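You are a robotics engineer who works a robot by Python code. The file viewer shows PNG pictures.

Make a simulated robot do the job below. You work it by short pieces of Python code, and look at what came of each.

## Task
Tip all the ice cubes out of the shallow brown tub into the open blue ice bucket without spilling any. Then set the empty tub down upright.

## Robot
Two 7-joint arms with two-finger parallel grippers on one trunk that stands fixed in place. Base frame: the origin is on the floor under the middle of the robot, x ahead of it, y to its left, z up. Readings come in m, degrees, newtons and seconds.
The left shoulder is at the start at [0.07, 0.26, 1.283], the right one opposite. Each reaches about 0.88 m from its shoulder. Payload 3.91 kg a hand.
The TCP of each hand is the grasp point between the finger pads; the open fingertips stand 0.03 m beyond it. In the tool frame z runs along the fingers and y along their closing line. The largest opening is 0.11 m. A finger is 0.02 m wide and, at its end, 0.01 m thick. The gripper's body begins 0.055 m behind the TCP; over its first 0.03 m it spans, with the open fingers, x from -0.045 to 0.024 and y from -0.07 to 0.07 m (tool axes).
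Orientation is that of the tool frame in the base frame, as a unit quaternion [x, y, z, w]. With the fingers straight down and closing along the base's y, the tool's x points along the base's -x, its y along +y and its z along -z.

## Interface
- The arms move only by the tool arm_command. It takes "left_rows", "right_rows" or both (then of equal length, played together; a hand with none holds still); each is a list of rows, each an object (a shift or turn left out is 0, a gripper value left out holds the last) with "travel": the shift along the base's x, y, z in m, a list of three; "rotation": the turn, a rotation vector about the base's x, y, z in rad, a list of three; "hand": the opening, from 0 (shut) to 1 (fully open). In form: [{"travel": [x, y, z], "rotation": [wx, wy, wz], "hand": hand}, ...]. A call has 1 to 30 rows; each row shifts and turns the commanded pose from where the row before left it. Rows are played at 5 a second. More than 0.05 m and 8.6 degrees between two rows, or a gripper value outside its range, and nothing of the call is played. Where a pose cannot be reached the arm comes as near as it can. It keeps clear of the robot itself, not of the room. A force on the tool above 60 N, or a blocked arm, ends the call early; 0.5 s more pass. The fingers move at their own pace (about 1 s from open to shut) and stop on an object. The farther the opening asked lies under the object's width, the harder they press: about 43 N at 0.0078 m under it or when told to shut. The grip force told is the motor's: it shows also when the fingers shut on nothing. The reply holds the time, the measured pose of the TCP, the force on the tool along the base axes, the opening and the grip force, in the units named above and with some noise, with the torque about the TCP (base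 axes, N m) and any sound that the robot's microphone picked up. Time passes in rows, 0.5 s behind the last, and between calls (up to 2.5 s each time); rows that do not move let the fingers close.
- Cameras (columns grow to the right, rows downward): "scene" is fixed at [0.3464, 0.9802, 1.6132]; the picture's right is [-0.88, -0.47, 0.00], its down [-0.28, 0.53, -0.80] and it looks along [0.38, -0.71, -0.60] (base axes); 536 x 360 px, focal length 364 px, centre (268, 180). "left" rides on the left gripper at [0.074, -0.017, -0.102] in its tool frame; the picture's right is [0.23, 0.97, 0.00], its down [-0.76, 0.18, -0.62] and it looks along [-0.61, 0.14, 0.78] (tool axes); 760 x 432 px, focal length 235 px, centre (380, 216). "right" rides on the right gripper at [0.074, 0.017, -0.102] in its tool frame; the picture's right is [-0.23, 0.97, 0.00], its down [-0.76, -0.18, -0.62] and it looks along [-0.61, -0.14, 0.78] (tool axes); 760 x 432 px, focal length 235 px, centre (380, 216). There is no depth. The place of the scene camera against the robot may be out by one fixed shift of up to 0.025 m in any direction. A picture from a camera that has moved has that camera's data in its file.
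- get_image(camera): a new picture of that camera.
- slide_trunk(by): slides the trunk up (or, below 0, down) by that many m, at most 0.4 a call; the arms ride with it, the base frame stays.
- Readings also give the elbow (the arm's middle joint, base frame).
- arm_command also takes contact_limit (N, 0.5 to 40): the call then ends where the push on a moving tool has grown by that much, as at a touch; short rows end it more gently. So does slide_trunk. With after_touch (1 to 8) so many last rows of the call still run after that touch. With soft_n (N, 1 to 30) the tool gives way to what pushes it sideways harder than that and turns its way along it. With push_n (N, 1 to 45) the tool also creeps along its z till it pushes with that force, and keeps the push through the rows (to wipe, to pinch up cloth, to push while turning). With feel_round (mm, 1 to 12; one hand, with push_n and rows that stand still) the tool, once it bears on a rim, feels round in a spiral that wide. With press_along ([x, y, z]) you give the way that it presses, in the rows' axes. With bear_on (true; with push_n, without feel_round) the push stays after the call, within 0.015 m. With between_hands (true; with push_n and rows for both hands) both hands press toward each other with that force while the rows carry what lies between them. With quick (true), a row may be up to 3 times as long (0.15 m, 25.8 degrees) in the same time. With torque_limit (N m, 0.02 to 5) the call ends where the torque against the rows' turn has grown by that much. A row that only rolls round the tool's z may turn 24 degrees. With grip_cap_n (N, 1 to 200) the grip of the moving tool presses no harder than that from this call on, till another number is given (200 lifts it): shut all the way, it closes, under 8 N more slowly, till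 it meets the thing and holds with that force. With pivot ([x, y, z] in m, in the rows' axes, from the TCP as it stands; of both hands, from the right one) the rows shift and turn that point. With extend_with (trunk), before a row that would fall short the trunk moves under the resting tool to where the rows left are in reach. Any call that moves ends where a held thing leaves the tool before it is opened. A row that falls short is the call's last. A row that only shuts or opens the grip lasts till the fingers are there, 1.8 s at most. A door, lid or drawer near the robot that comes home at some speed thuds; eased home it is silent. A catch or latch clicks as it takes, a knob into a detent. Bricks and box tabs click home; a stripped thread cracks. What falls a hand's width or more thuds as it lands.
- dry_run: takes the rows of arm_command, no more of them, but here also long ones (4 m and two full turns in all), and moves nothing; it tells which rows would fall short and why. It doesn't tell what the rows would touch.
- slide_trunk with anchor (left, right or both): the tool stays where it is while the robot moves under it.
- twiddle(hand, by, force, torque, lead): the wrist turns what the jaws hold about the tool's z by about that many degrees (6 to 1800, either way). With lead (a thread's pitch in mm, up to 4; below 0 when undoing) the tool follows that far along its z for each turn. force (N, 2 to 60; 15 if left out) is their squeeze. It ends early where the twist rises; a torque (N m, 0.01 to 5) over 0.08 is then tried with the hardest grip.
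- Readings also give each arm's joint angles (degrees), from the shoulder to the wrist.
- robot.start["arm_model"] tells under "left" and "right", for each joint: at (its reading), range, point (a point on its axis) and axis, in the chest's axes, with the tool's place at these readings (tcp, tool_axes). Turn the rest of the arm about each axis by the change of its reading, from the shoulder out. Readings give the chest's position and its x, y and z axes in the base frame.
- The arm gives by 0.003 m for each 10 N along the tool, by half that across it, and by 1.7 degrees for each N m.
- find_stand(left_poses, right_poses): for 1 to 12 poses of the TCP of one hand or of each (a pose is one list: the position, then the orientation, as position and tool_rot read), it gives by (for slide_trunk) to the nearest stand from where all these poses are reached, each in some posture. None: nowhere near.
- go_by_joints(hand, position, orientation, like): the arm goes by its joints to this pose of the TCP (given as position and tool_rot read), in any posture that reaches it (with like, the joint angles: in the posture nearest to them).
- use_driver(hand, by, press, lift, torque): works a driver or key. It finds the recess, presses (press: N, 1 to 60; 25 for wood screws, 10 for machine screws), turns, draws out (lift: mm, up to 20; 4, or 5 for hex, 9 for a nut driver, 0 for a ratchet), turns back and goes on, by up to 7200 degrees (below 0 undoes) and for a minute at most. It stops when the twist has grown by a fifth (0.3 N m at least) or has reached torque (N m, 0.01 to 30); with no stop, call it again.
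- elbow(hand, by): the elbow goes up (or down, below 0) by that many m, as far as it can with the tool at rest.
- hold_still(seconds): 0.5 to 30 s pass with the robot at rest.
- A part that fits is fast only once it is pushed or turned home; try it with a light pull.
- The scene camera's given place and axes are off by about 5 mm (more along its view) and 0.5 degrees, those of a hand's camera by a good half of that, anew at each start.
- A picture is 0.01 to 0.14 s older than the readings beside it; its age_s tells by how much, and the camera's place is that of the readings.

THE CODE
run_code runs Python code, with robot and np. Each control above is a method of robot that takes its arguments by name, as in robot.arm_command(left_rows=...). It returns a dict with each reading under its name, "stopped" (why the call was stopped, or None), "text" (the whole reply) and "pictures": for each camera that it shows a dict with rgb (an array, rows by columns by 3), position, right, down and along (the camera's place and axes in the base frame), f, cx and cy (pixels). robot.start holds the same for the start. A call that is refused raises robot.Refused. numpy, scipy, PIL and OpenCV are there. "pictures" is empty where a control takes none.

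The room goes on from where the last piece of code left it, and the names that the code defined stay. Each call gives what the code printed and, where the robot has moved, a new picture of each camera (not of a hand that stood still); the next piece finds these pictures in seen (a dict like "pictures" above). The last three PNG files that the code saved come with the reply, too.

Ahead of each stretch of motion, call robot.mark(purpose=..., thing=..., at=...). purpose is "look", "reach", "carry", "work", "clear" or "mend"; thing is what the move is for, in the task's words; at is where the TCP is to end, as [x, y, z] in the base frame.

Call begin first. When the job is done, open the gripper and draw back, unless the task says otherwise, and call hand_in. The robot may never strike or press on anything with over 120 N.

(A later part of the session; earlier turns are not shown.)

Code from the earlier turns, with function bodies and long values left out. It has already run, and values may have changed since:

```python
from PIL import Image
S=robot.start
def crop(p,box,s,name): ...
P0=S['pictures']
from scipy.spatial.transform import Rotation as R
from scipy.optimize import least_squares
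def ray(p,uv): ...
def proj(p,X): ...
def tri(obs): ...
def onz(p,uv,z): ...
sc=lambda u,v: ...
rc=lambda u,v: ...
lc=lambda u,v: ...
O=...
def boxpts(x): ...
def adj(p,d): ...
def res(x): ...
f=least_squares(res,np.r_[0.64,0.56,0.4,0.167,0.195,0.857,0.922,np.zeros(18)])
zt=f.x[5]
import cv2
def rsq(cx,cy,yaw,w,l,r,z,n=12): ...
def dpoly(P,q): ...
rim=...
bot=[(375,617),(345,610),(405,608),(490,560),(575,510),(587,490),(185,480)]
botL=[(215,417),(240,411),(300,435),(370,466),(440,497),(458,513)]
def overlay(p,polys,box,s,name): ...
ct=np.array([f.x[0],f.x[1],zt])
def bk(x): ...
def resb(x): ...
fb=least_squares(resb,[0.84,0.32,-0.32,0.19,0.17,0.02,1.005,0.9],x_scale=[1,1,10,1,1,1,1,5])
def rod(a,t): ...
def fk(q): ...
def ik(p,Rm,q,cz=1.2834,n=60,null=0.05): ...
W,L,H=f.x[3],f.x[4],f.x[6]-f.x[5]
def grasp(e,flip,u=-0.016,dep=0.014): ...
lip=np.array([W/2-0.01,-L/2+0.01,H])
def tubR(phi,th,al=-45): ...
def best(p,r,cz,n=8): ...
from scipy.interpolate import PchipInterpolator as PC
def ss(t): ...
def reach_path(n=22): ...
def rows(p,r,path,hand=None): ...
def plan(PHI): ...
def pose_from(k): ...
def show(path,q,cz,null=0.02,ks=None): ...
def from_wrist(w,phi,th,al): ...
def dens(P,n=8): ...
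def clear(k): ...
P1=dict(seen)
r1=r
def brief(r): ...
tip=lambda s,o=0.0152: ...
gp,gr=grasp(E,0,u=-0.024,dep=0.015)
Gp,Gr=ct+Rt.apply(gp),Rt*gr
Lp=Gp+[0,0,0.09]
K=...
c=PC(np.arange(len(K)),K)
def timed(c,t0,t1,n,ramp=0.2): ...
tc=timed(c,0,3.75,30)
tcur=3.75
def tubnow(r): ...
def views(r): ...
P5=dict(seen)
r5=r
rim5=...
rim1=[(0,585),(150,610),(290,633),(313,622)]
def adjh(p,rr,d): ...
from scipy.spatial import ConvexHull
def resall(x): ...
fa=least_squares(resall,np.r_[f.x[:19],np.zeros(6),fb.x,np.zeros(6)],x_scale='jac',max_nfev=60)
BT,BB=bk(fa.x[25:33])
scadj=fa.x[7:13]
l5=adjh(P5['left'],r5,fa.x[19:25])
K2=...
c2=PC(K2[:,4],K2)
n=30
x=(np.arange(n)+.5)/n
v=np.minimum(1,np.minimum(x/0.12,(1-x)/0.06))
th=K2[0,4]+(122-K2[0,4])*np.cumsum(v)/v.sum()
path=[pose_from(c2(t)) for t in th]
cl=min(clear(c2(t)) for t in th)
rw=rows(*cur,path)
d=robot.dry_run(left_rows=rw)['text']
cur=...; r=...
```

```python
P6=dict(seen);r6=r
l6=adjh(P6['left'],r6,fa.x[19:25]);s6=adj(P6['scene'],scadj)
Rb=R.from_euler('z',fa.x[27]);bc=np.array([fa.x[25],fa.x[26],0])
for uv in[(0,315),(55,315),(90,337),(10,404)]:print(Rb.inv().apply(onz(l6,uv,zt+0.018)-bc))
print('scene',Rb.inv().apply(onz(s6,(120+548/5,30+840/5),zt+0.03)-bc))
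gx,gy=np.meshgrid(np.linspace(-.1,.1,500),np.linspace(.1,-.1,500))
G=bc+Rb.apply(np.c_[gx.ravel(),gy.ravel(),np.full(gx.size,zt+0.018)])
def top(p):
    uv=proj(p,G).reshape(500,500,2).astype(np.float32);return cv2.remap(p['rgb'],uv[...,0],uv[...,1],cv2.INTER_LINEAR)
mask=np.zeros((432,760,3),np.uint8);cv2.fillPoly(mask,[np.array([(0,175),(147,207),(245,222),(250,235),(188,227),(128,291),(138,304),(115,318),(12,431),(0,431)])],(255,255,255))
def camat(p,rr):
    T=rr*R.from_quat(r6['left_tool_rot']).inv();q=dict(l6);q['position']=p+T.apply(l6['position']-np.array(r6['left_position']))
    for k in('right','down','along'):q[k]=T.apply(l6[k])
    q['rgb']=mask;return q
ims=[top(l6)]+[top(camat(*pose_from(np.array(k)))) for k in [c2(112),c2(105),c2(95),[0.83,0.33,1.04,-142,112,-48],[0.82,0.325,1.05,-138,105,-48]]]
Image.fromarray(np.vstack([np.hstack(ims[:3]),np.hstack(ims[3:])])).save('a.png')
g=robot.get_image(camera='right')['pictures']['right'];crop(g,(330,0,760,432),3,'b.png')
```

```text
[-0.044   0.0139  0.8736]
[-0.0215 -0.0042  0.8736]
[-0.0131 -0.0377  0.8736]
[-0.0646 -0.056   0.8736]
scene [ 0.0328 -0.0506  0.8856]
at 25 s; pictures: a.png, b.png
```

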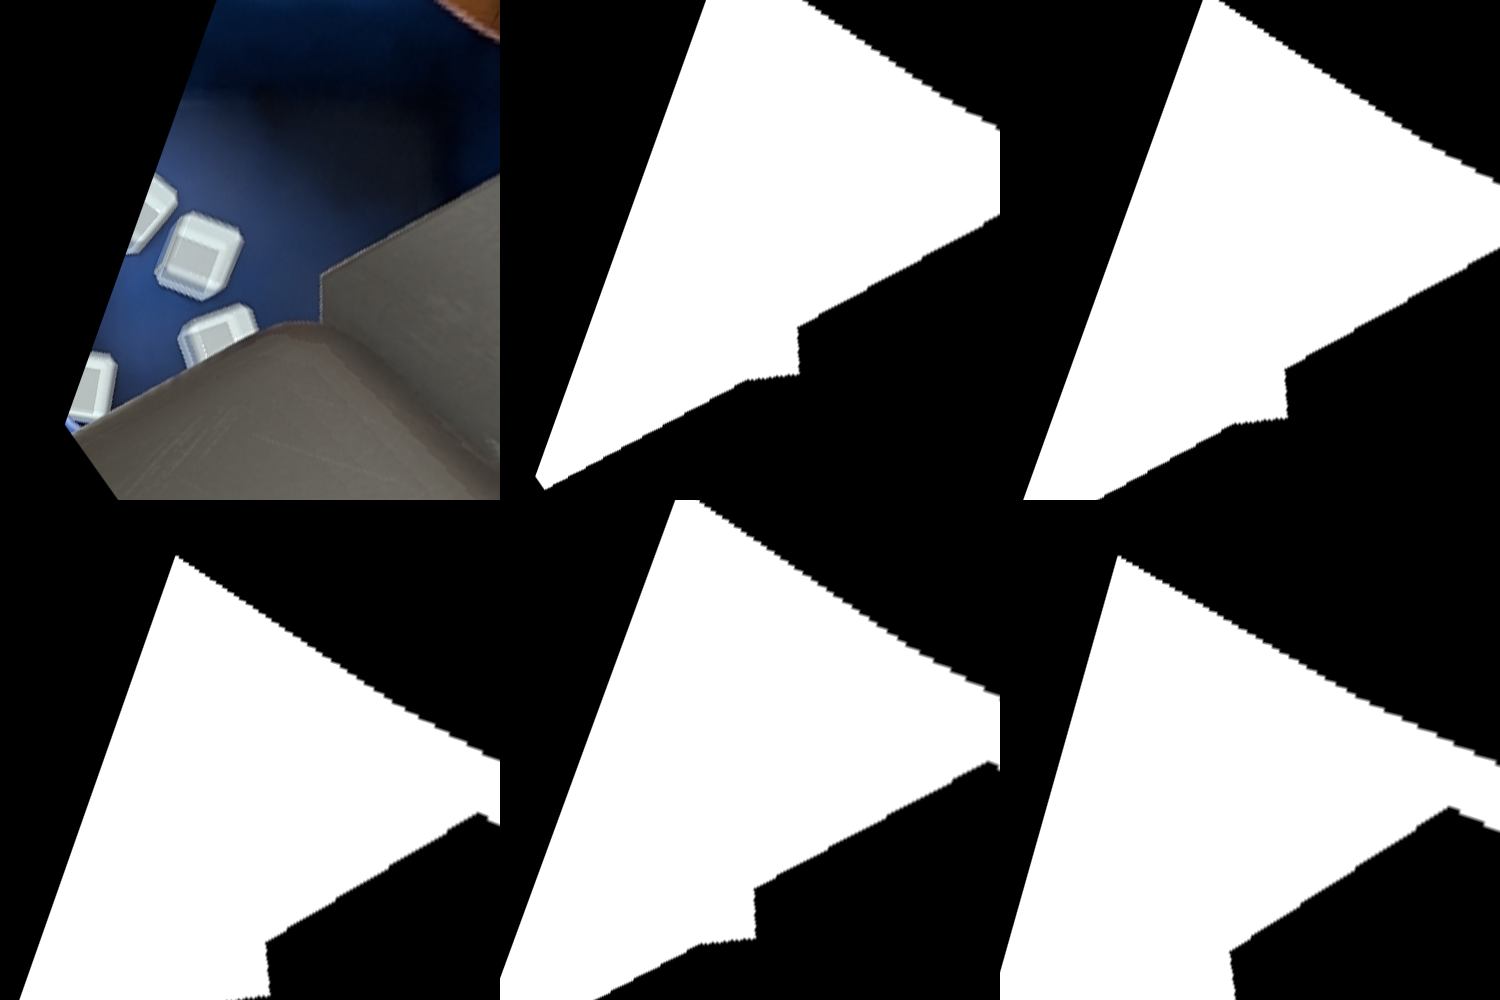

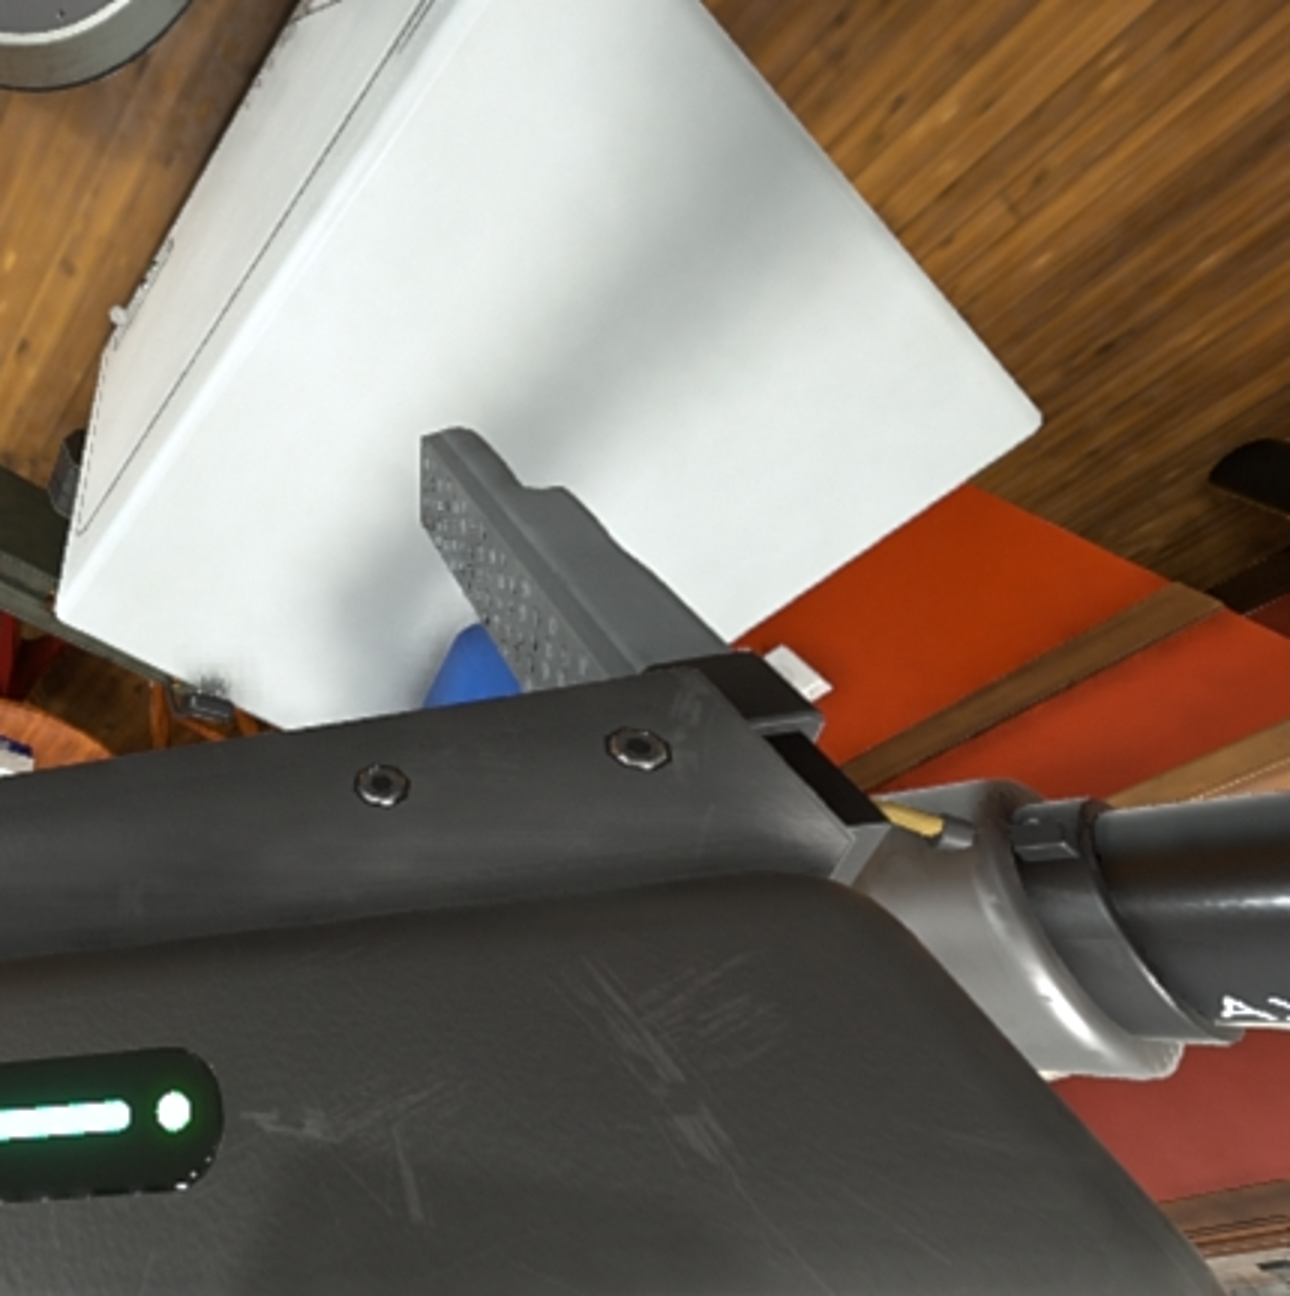

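```python
cand=(np.abs(gx)<0.07)&(np.abs(gy)<0.057);ker=np.ones((45,45),np.uint8)
m0=cv2.dilate(top(camat(np.array(r6['left_position']),R.from_quat(r6['left_tool_rot'])))[...,0],ker)>0
o=[]
for X in(0.815,0.825,0.835,0.845):
  for Y in(0.325,0.335,0.345):
    for T in(92,98,104):
      k=np.array([X,Y,1.042,-140,T,-50]);m=cv2.dilate(top(camat(*pose_from(k)))[...,0],ker)>0
      o.append((round((cand&~m0&~m).sum()/(cand&~m0).sum(),2),X,Y,T,round(clear(k),3)))
o.sort();print(o[:6])
kb=np.array([o[0][1],o[0][2],1.042,-140,o[0][3],-50]);ka=c2(122)
ks=[ka+(kb-ka)*ss(i/7) for i in range(1,8)];path=[pose_from(k) for k in ks];rw=rows(*cur,path)
d=robot.dry_run(left_rows=rw)['text'];cl=min(map(clear,ks));print(d,cl)
if cl>0.014 and d.startswith('every'):
    robot.mark(purpose='carry',thing='empty tub',at=path[-1][0].tolist())
    r=robot.arm_command(left_rows=rw);brief(r);cur=path[-1];r7=r
    l7=adjh(robot.get_image(camera='left')['pictures']['left'],r,fa.x[19:25])
    Image.fromarray(np.hstack([top(l6),top(l7)])).save('a.png')
```

```text
[(np.float64(0.0), 0.815, 0.335, 98, np.float64(0.039)), (np.float64(0.0), 0.825, 0.335, 98, np.float64(0.037)), (np.float64(0.0), 0.835, 0.345, 92, np.float64(0.026)), (np.float64(0.01), 0.815, 0.325, 98, np.float64(0.046)), (np.float64(0.01), 0.815, 0.325, 104, np.float64(0.051)), (np.float64(0.01), 0.825, 0.345, 92, np.float64(0.027))]
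every row is in reach 0.02941131938542842
stopped: None
t: 26.9
left_position: [0.8319, 0.2943, 1.2444]
left_tool_rot: [0.703, 0.408, 0.536, 0.229]
left_wrist_force: [0.1, -0.2, -4.6]
left_ft_torque: [-0.28, 0.06, 0.0]
left_grip_width: 0.0116
left_grasp_force: 42.7
left_joint angles: [102.2, 31.9, -100.7, 73.3, -34.2, -38.7, -4.6]
left_elbow: [0.4018, 0.4339, 1.349]
left joints allow a turn about the tool's z of: [200.0, -350.0]
chest position: [0.0004, 0.0006, 1.2824]
at 27 s; pictures: scene, left, a.png
```

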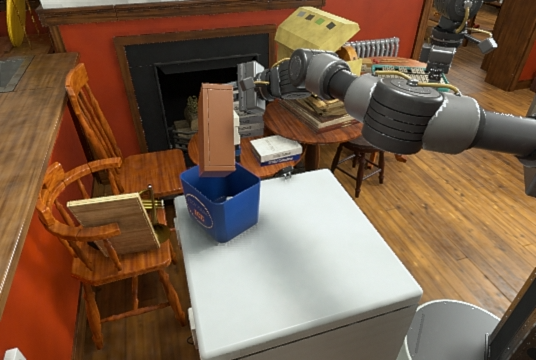

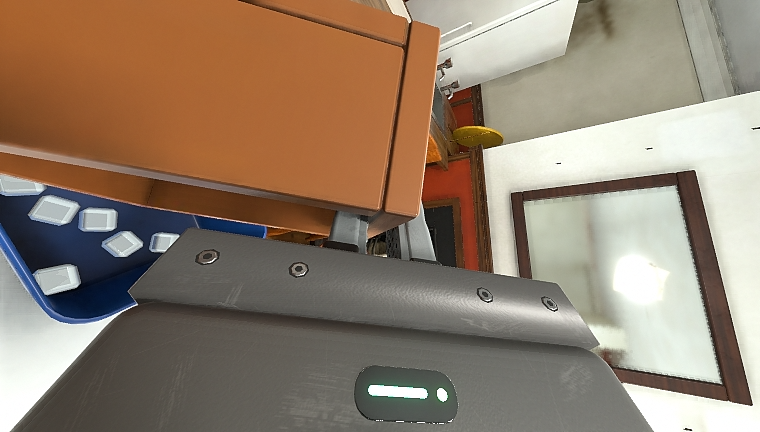

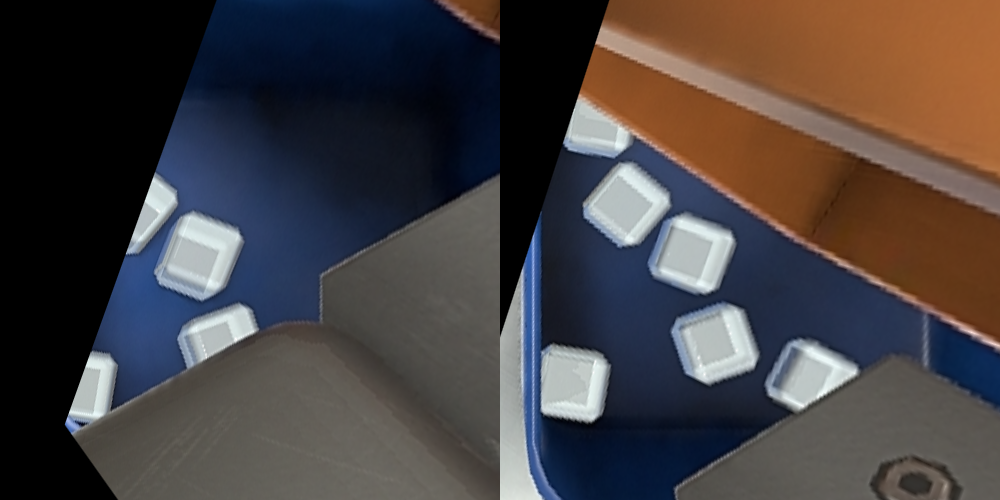

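```python
gA=adj(g,fa.x[13:19]);print('top corner/edges',[onz(gA,(330+u/3,v/3),zt) for u,v in[(1043,420),(700,0),(735,640)]])
yn=28.;cn=ct+[0.004,-0.036,0];Rn=R.from_euler('z',yn,degrees=True);lipn=cn+Rn.apply(lip)
print(cn+Rn.apply([[a*W/2,b*L/2,0] for a,b in[(1,-1),(-1,-1),(-1,1),(1,1)]]))
K3=np.array([kb,[0.755,0.33,1.08,-116,62,-52],K[2],[0.73,0.43,1.085,-38,7,-45],[*(lipn+[-0.003,0,0.09]),yn-45,0,-45],[*(lipn+[0,0,0.012]),yn-45,0,-45]])
c3=PC(np.arange(len(K3)),K3);tc=timed(c3,0,5,30,0.17);ks=[c3(t) for t in tc];path=[pose_from(k) for k in ks];rw=rows(*cur,path)
cl=min(clear(c3(t)) for t in np.linspace(0,5,100));mx=max(np.degrees(np.linalg.norm(x['rotation'])) for x in rw)
d=robot.dry_run(left_rows=rw)['text'];print(d,cl,mx,max(np.linalg.norm(x['travel']) for x in rw))
if cl>0.025 and mx<8.5 and d.startswith('every'):
    robot.mark(purpose='carry',thing='empty tub',at=(cn+Rn.apply(gp)).tolist())
    r=robot.arm_command(left_rows=rw);brief(r);cur=path[-1];print(cur[0])
```

```text
top corner/edges [array([0.6416, 0.6931, 0.8556]), array([0.3371, 0.388 , 0.8556]), array([0.8165, 0.5297, 0.8556])]
[[0.7627 0.4774 0.8556]
 [0.615  0.3988 0.8556]
 [0.5225 0.5727 0.8556]
 [0.6703 0.6513 0.8556]]
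every row is in reach 0.029909794550807427 7.5983793755442015 0.03349682594923697
stopped: None
t: 33.6
left_position: [0.5771, 0.5966, 0.9203]
left_tool_rot: [-0.226, 0.906, 0.091, 0.347]
left_wrist_force: [-1.0, 0.0, -4.3]
left_ft_torque: [0.35, 0.31, -0.03]
left_grip_width: 0.0116
left_grasp_force: 43.0
left_joint angles: [65.6, 69.8, -89.5, 89.2, -32.7, -35.8, 122.1]
left_elbow: [0.2147, 0.6044, 1.2166]
left joints allow a turn about the tool's z of: [310.0, -50.0]
chest position: [0.0002, 0.0007, 1.2829]
[0.5775 0.5963 0.9188]
at 34 s; pictures: scene, left
```

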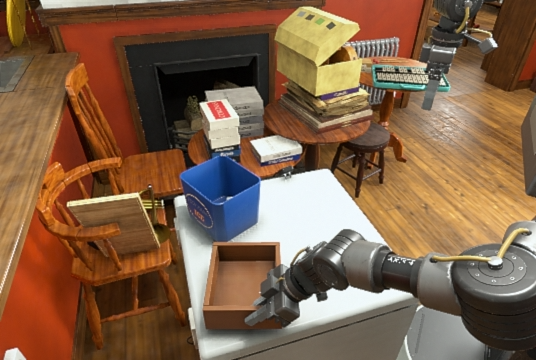

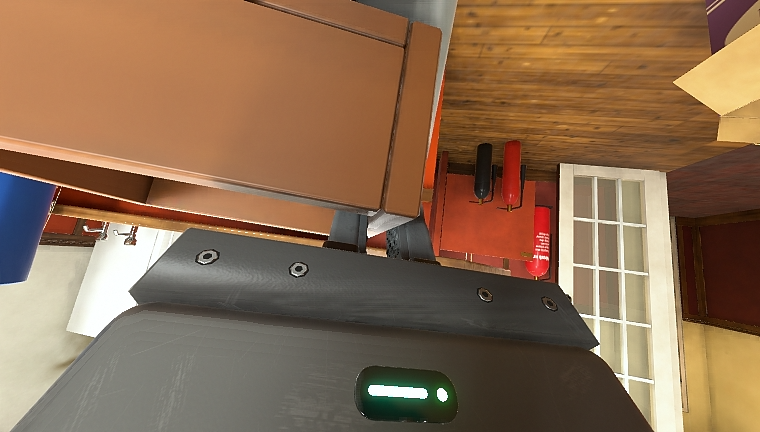

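```python
robot.mark(purpose='carry',thing='empty tub',at=(cn+Rn.apply(gp)).tolist())
r=robot.arm_command(left_rows=[{'travel':[0,0,-z]} for z in(0.004,0.003,0.003,0.002,0.001)],contact_limit=6);brief(r)
```

```text
stopped: None
t: 35.1
left_position: [0.5762, 0.5967, 0.9079]
left_tool_rot: [-0.227, 0.905, 0.087, 0.348]
left_wrist_force: [0.1, 0.4, -4.4]
left_ft_torque: [0.33, 0.36, 0.01]
left_grip_width: 0.0116
left_grasp_force: 42.8
left_joint angles: [64.1, 69.2, -89.8, 88.0, -30.3, -35.1, 121.5]
left_elbow: [0.2172, 0.6027, 1.2142]
left joints allow a turn about the tool's z of: [310.0, -60.0]
chest position: [0.0002, 0.0007, 1.2829]
at 35 s; pictures: scene, left
```

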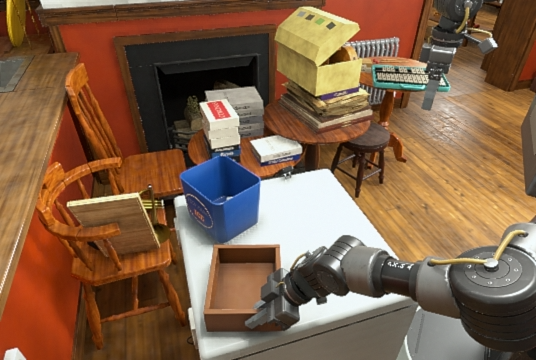

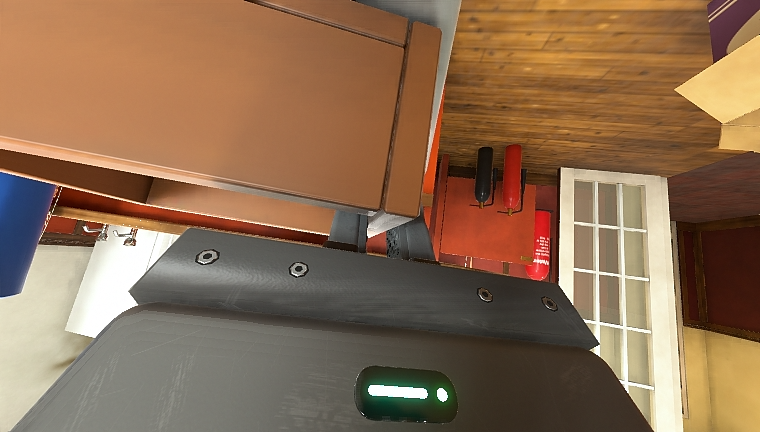

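```python
r=robot.arm_command(left_rows=[{'travel':[0,0,-0.001]}]*6,contact_limit=3);brief(r)
if r['left_wrist_force'][2]>-2.5 and np.hypot(*r['left_ft_torque'][:2])<0.35:
    p=np.array(r['left_position']);z=R.from_quat(r['left_tool_rot']).apply([0,0,1]);end=p-0.17*z+[0,0,0.05]
    robot.mark(purpose='clear',thing='empty tub',at=end.tolist())
    n=9;rw=[{'hand':0.4}]+rows(p,Gr,[(p+(end-p)*ss(i/n),Gr) for i in range(1,n+1)],1.0)
    r=robot.arm_command(left_rows=rw);brief(r)
    crop(robot.get_image(camera='right')['pictures']['right'],(330,0,760,270),3,'b.png')
    overlay(adj(robot.get_image(camera='scene')['pictures']['scene'],scadj),[BT,BB],(140,140,360,360),5,'a.png')
```

```text
stopped: stopped in row 3 (left hand): the force on the tool changed by as much as was asked; the commanded pose now lies on the row's line, as far along as the tool got
t: 36.3
left_position: [0.5771, 0.5971, 0.9054]
left_tool_rot: [-0.227, 0.905, 0.085, 0.349]
left_wrist_force: [-0.1, 0.0, -3.7]
left_ft_torque: [0.18, 0.3, 0.0]
left_grip_width: 0.0116
left_grasp_force: 43.1
left_joint angles: [63.8, 69.3, -89.7, 87.9, -29.7, -34.9, 121.2]
left_elbow: [0.2137, 0.601, 1.2088]
left joints allow a turn about the tool's z of: [310.0, -60.0]
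chest position: [0.0009, 0.0021, 1.2832]
stopped in row 3 (left hand): the force on the tool changed by as much as was asked; the commanded pose now lies on the row's line, as far along as the tool got
at 36 s; pictures: scene
```

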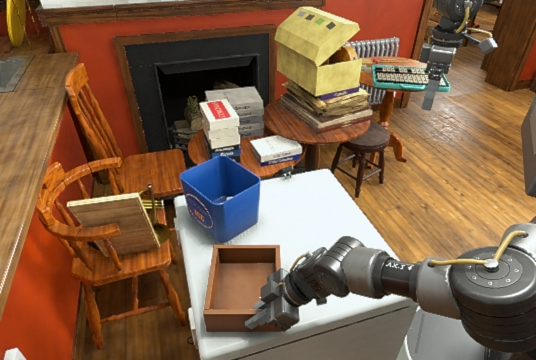

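```python
p=np.array(r['left_position']);z=R.from_quat(r['left_tool_rot']).apply([0,0,1]);end=p-0.17*z+[0,0,0.04]
robot.mark(purpose='clear',thing='empty tub',at=end.tolist())
n=9;rw=[{'travel':[0,0,-0.0015]},{'hand':0.4}]+rows(p,Gr,[(p+(end-p)*ss(i/n),Gr) for i in range(1,n+1)],1.0)
d=robot.dry_run(left_rows=rw)['text'];print(d)
if d.startswith('every'):
    r=robot.arm_command(left_rows=rw);brief(r)
    crop(robot.get_image(camera='right')['pictures']['right'],(330,0,760,270),3,'b.png')
    overlay(adj(robot.get_image(camera='scene')['pictures']['scene'],scadj),[BT,BB],(140,140,360,360),5,'a.png')
```

```text
every row is in reach
stopped: None
t: 40.0
left_position: [0.4762, 0.5422, 1.0694]
left_tool_rot: [-0.228, 0.905, 0.085, 0.349]
left_wrist_force: [-0.4, -0.3, -0.3]
left_ft_torque: [-0.02, 0.04, 0.01]
left_grip_width: 0.11
left_grasp_force: 0.1
left_joint angles: [78.6, 81.8, -76.2, 124.2, -76.0, -39.0, 154.4]
left_elbow: [0.1564, 0.629, 1.2726]
left joints allow a turn about the tool's z of: [320.0, -10.0]
chest position: [0.0005, 0.0016, 1.2832]
at 40 s; pictures: scene, left, b.png, a.png
```

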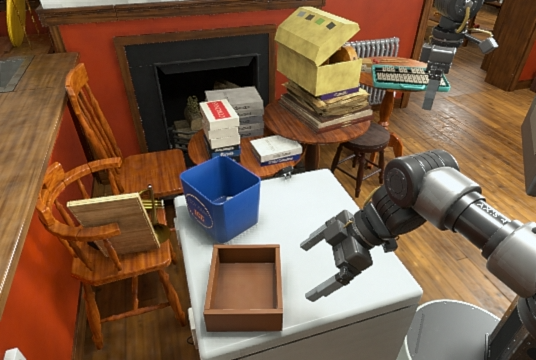

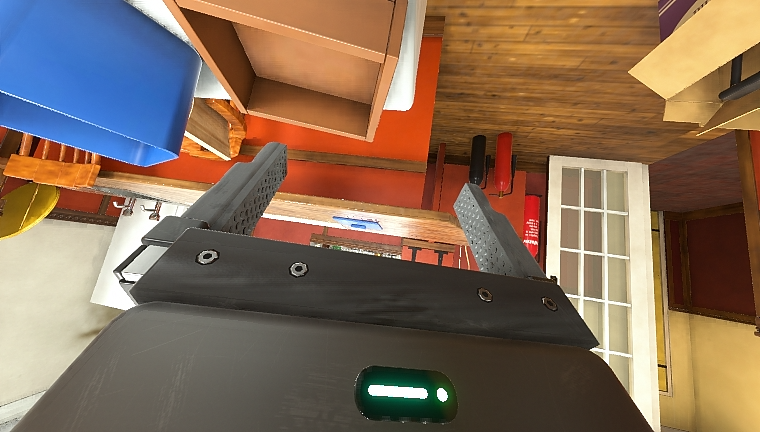

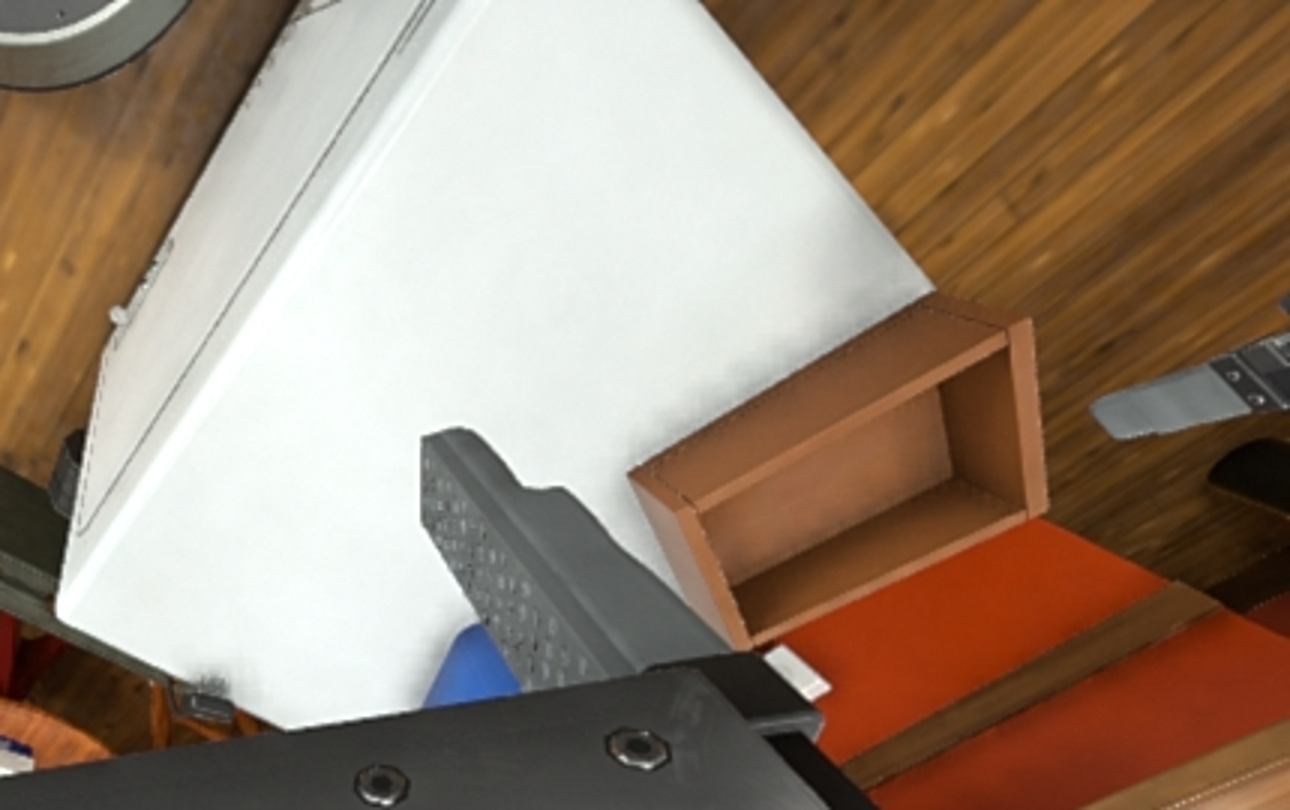

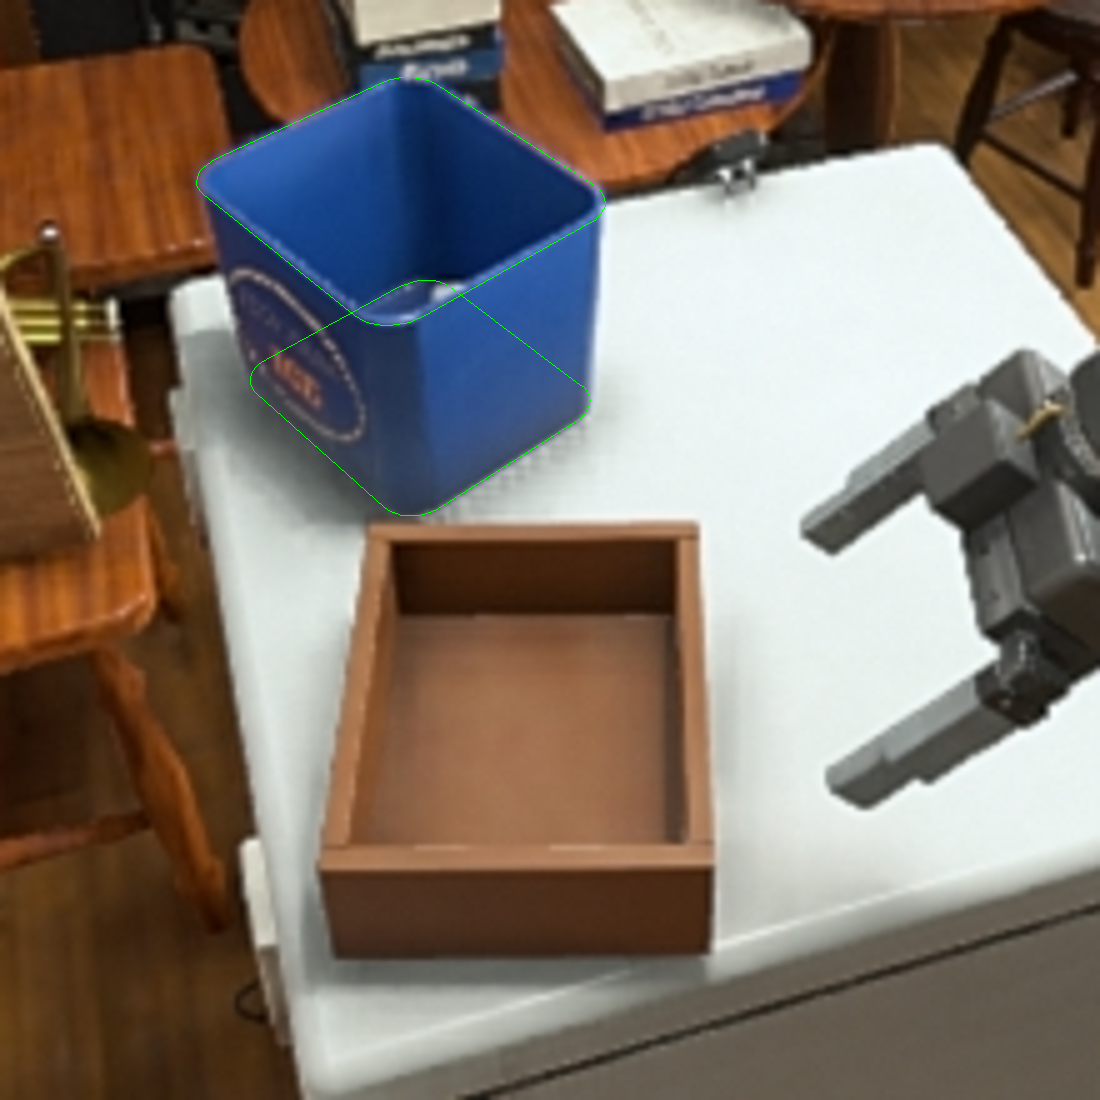

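Request:
hand_in()

```text
Handed in.
```

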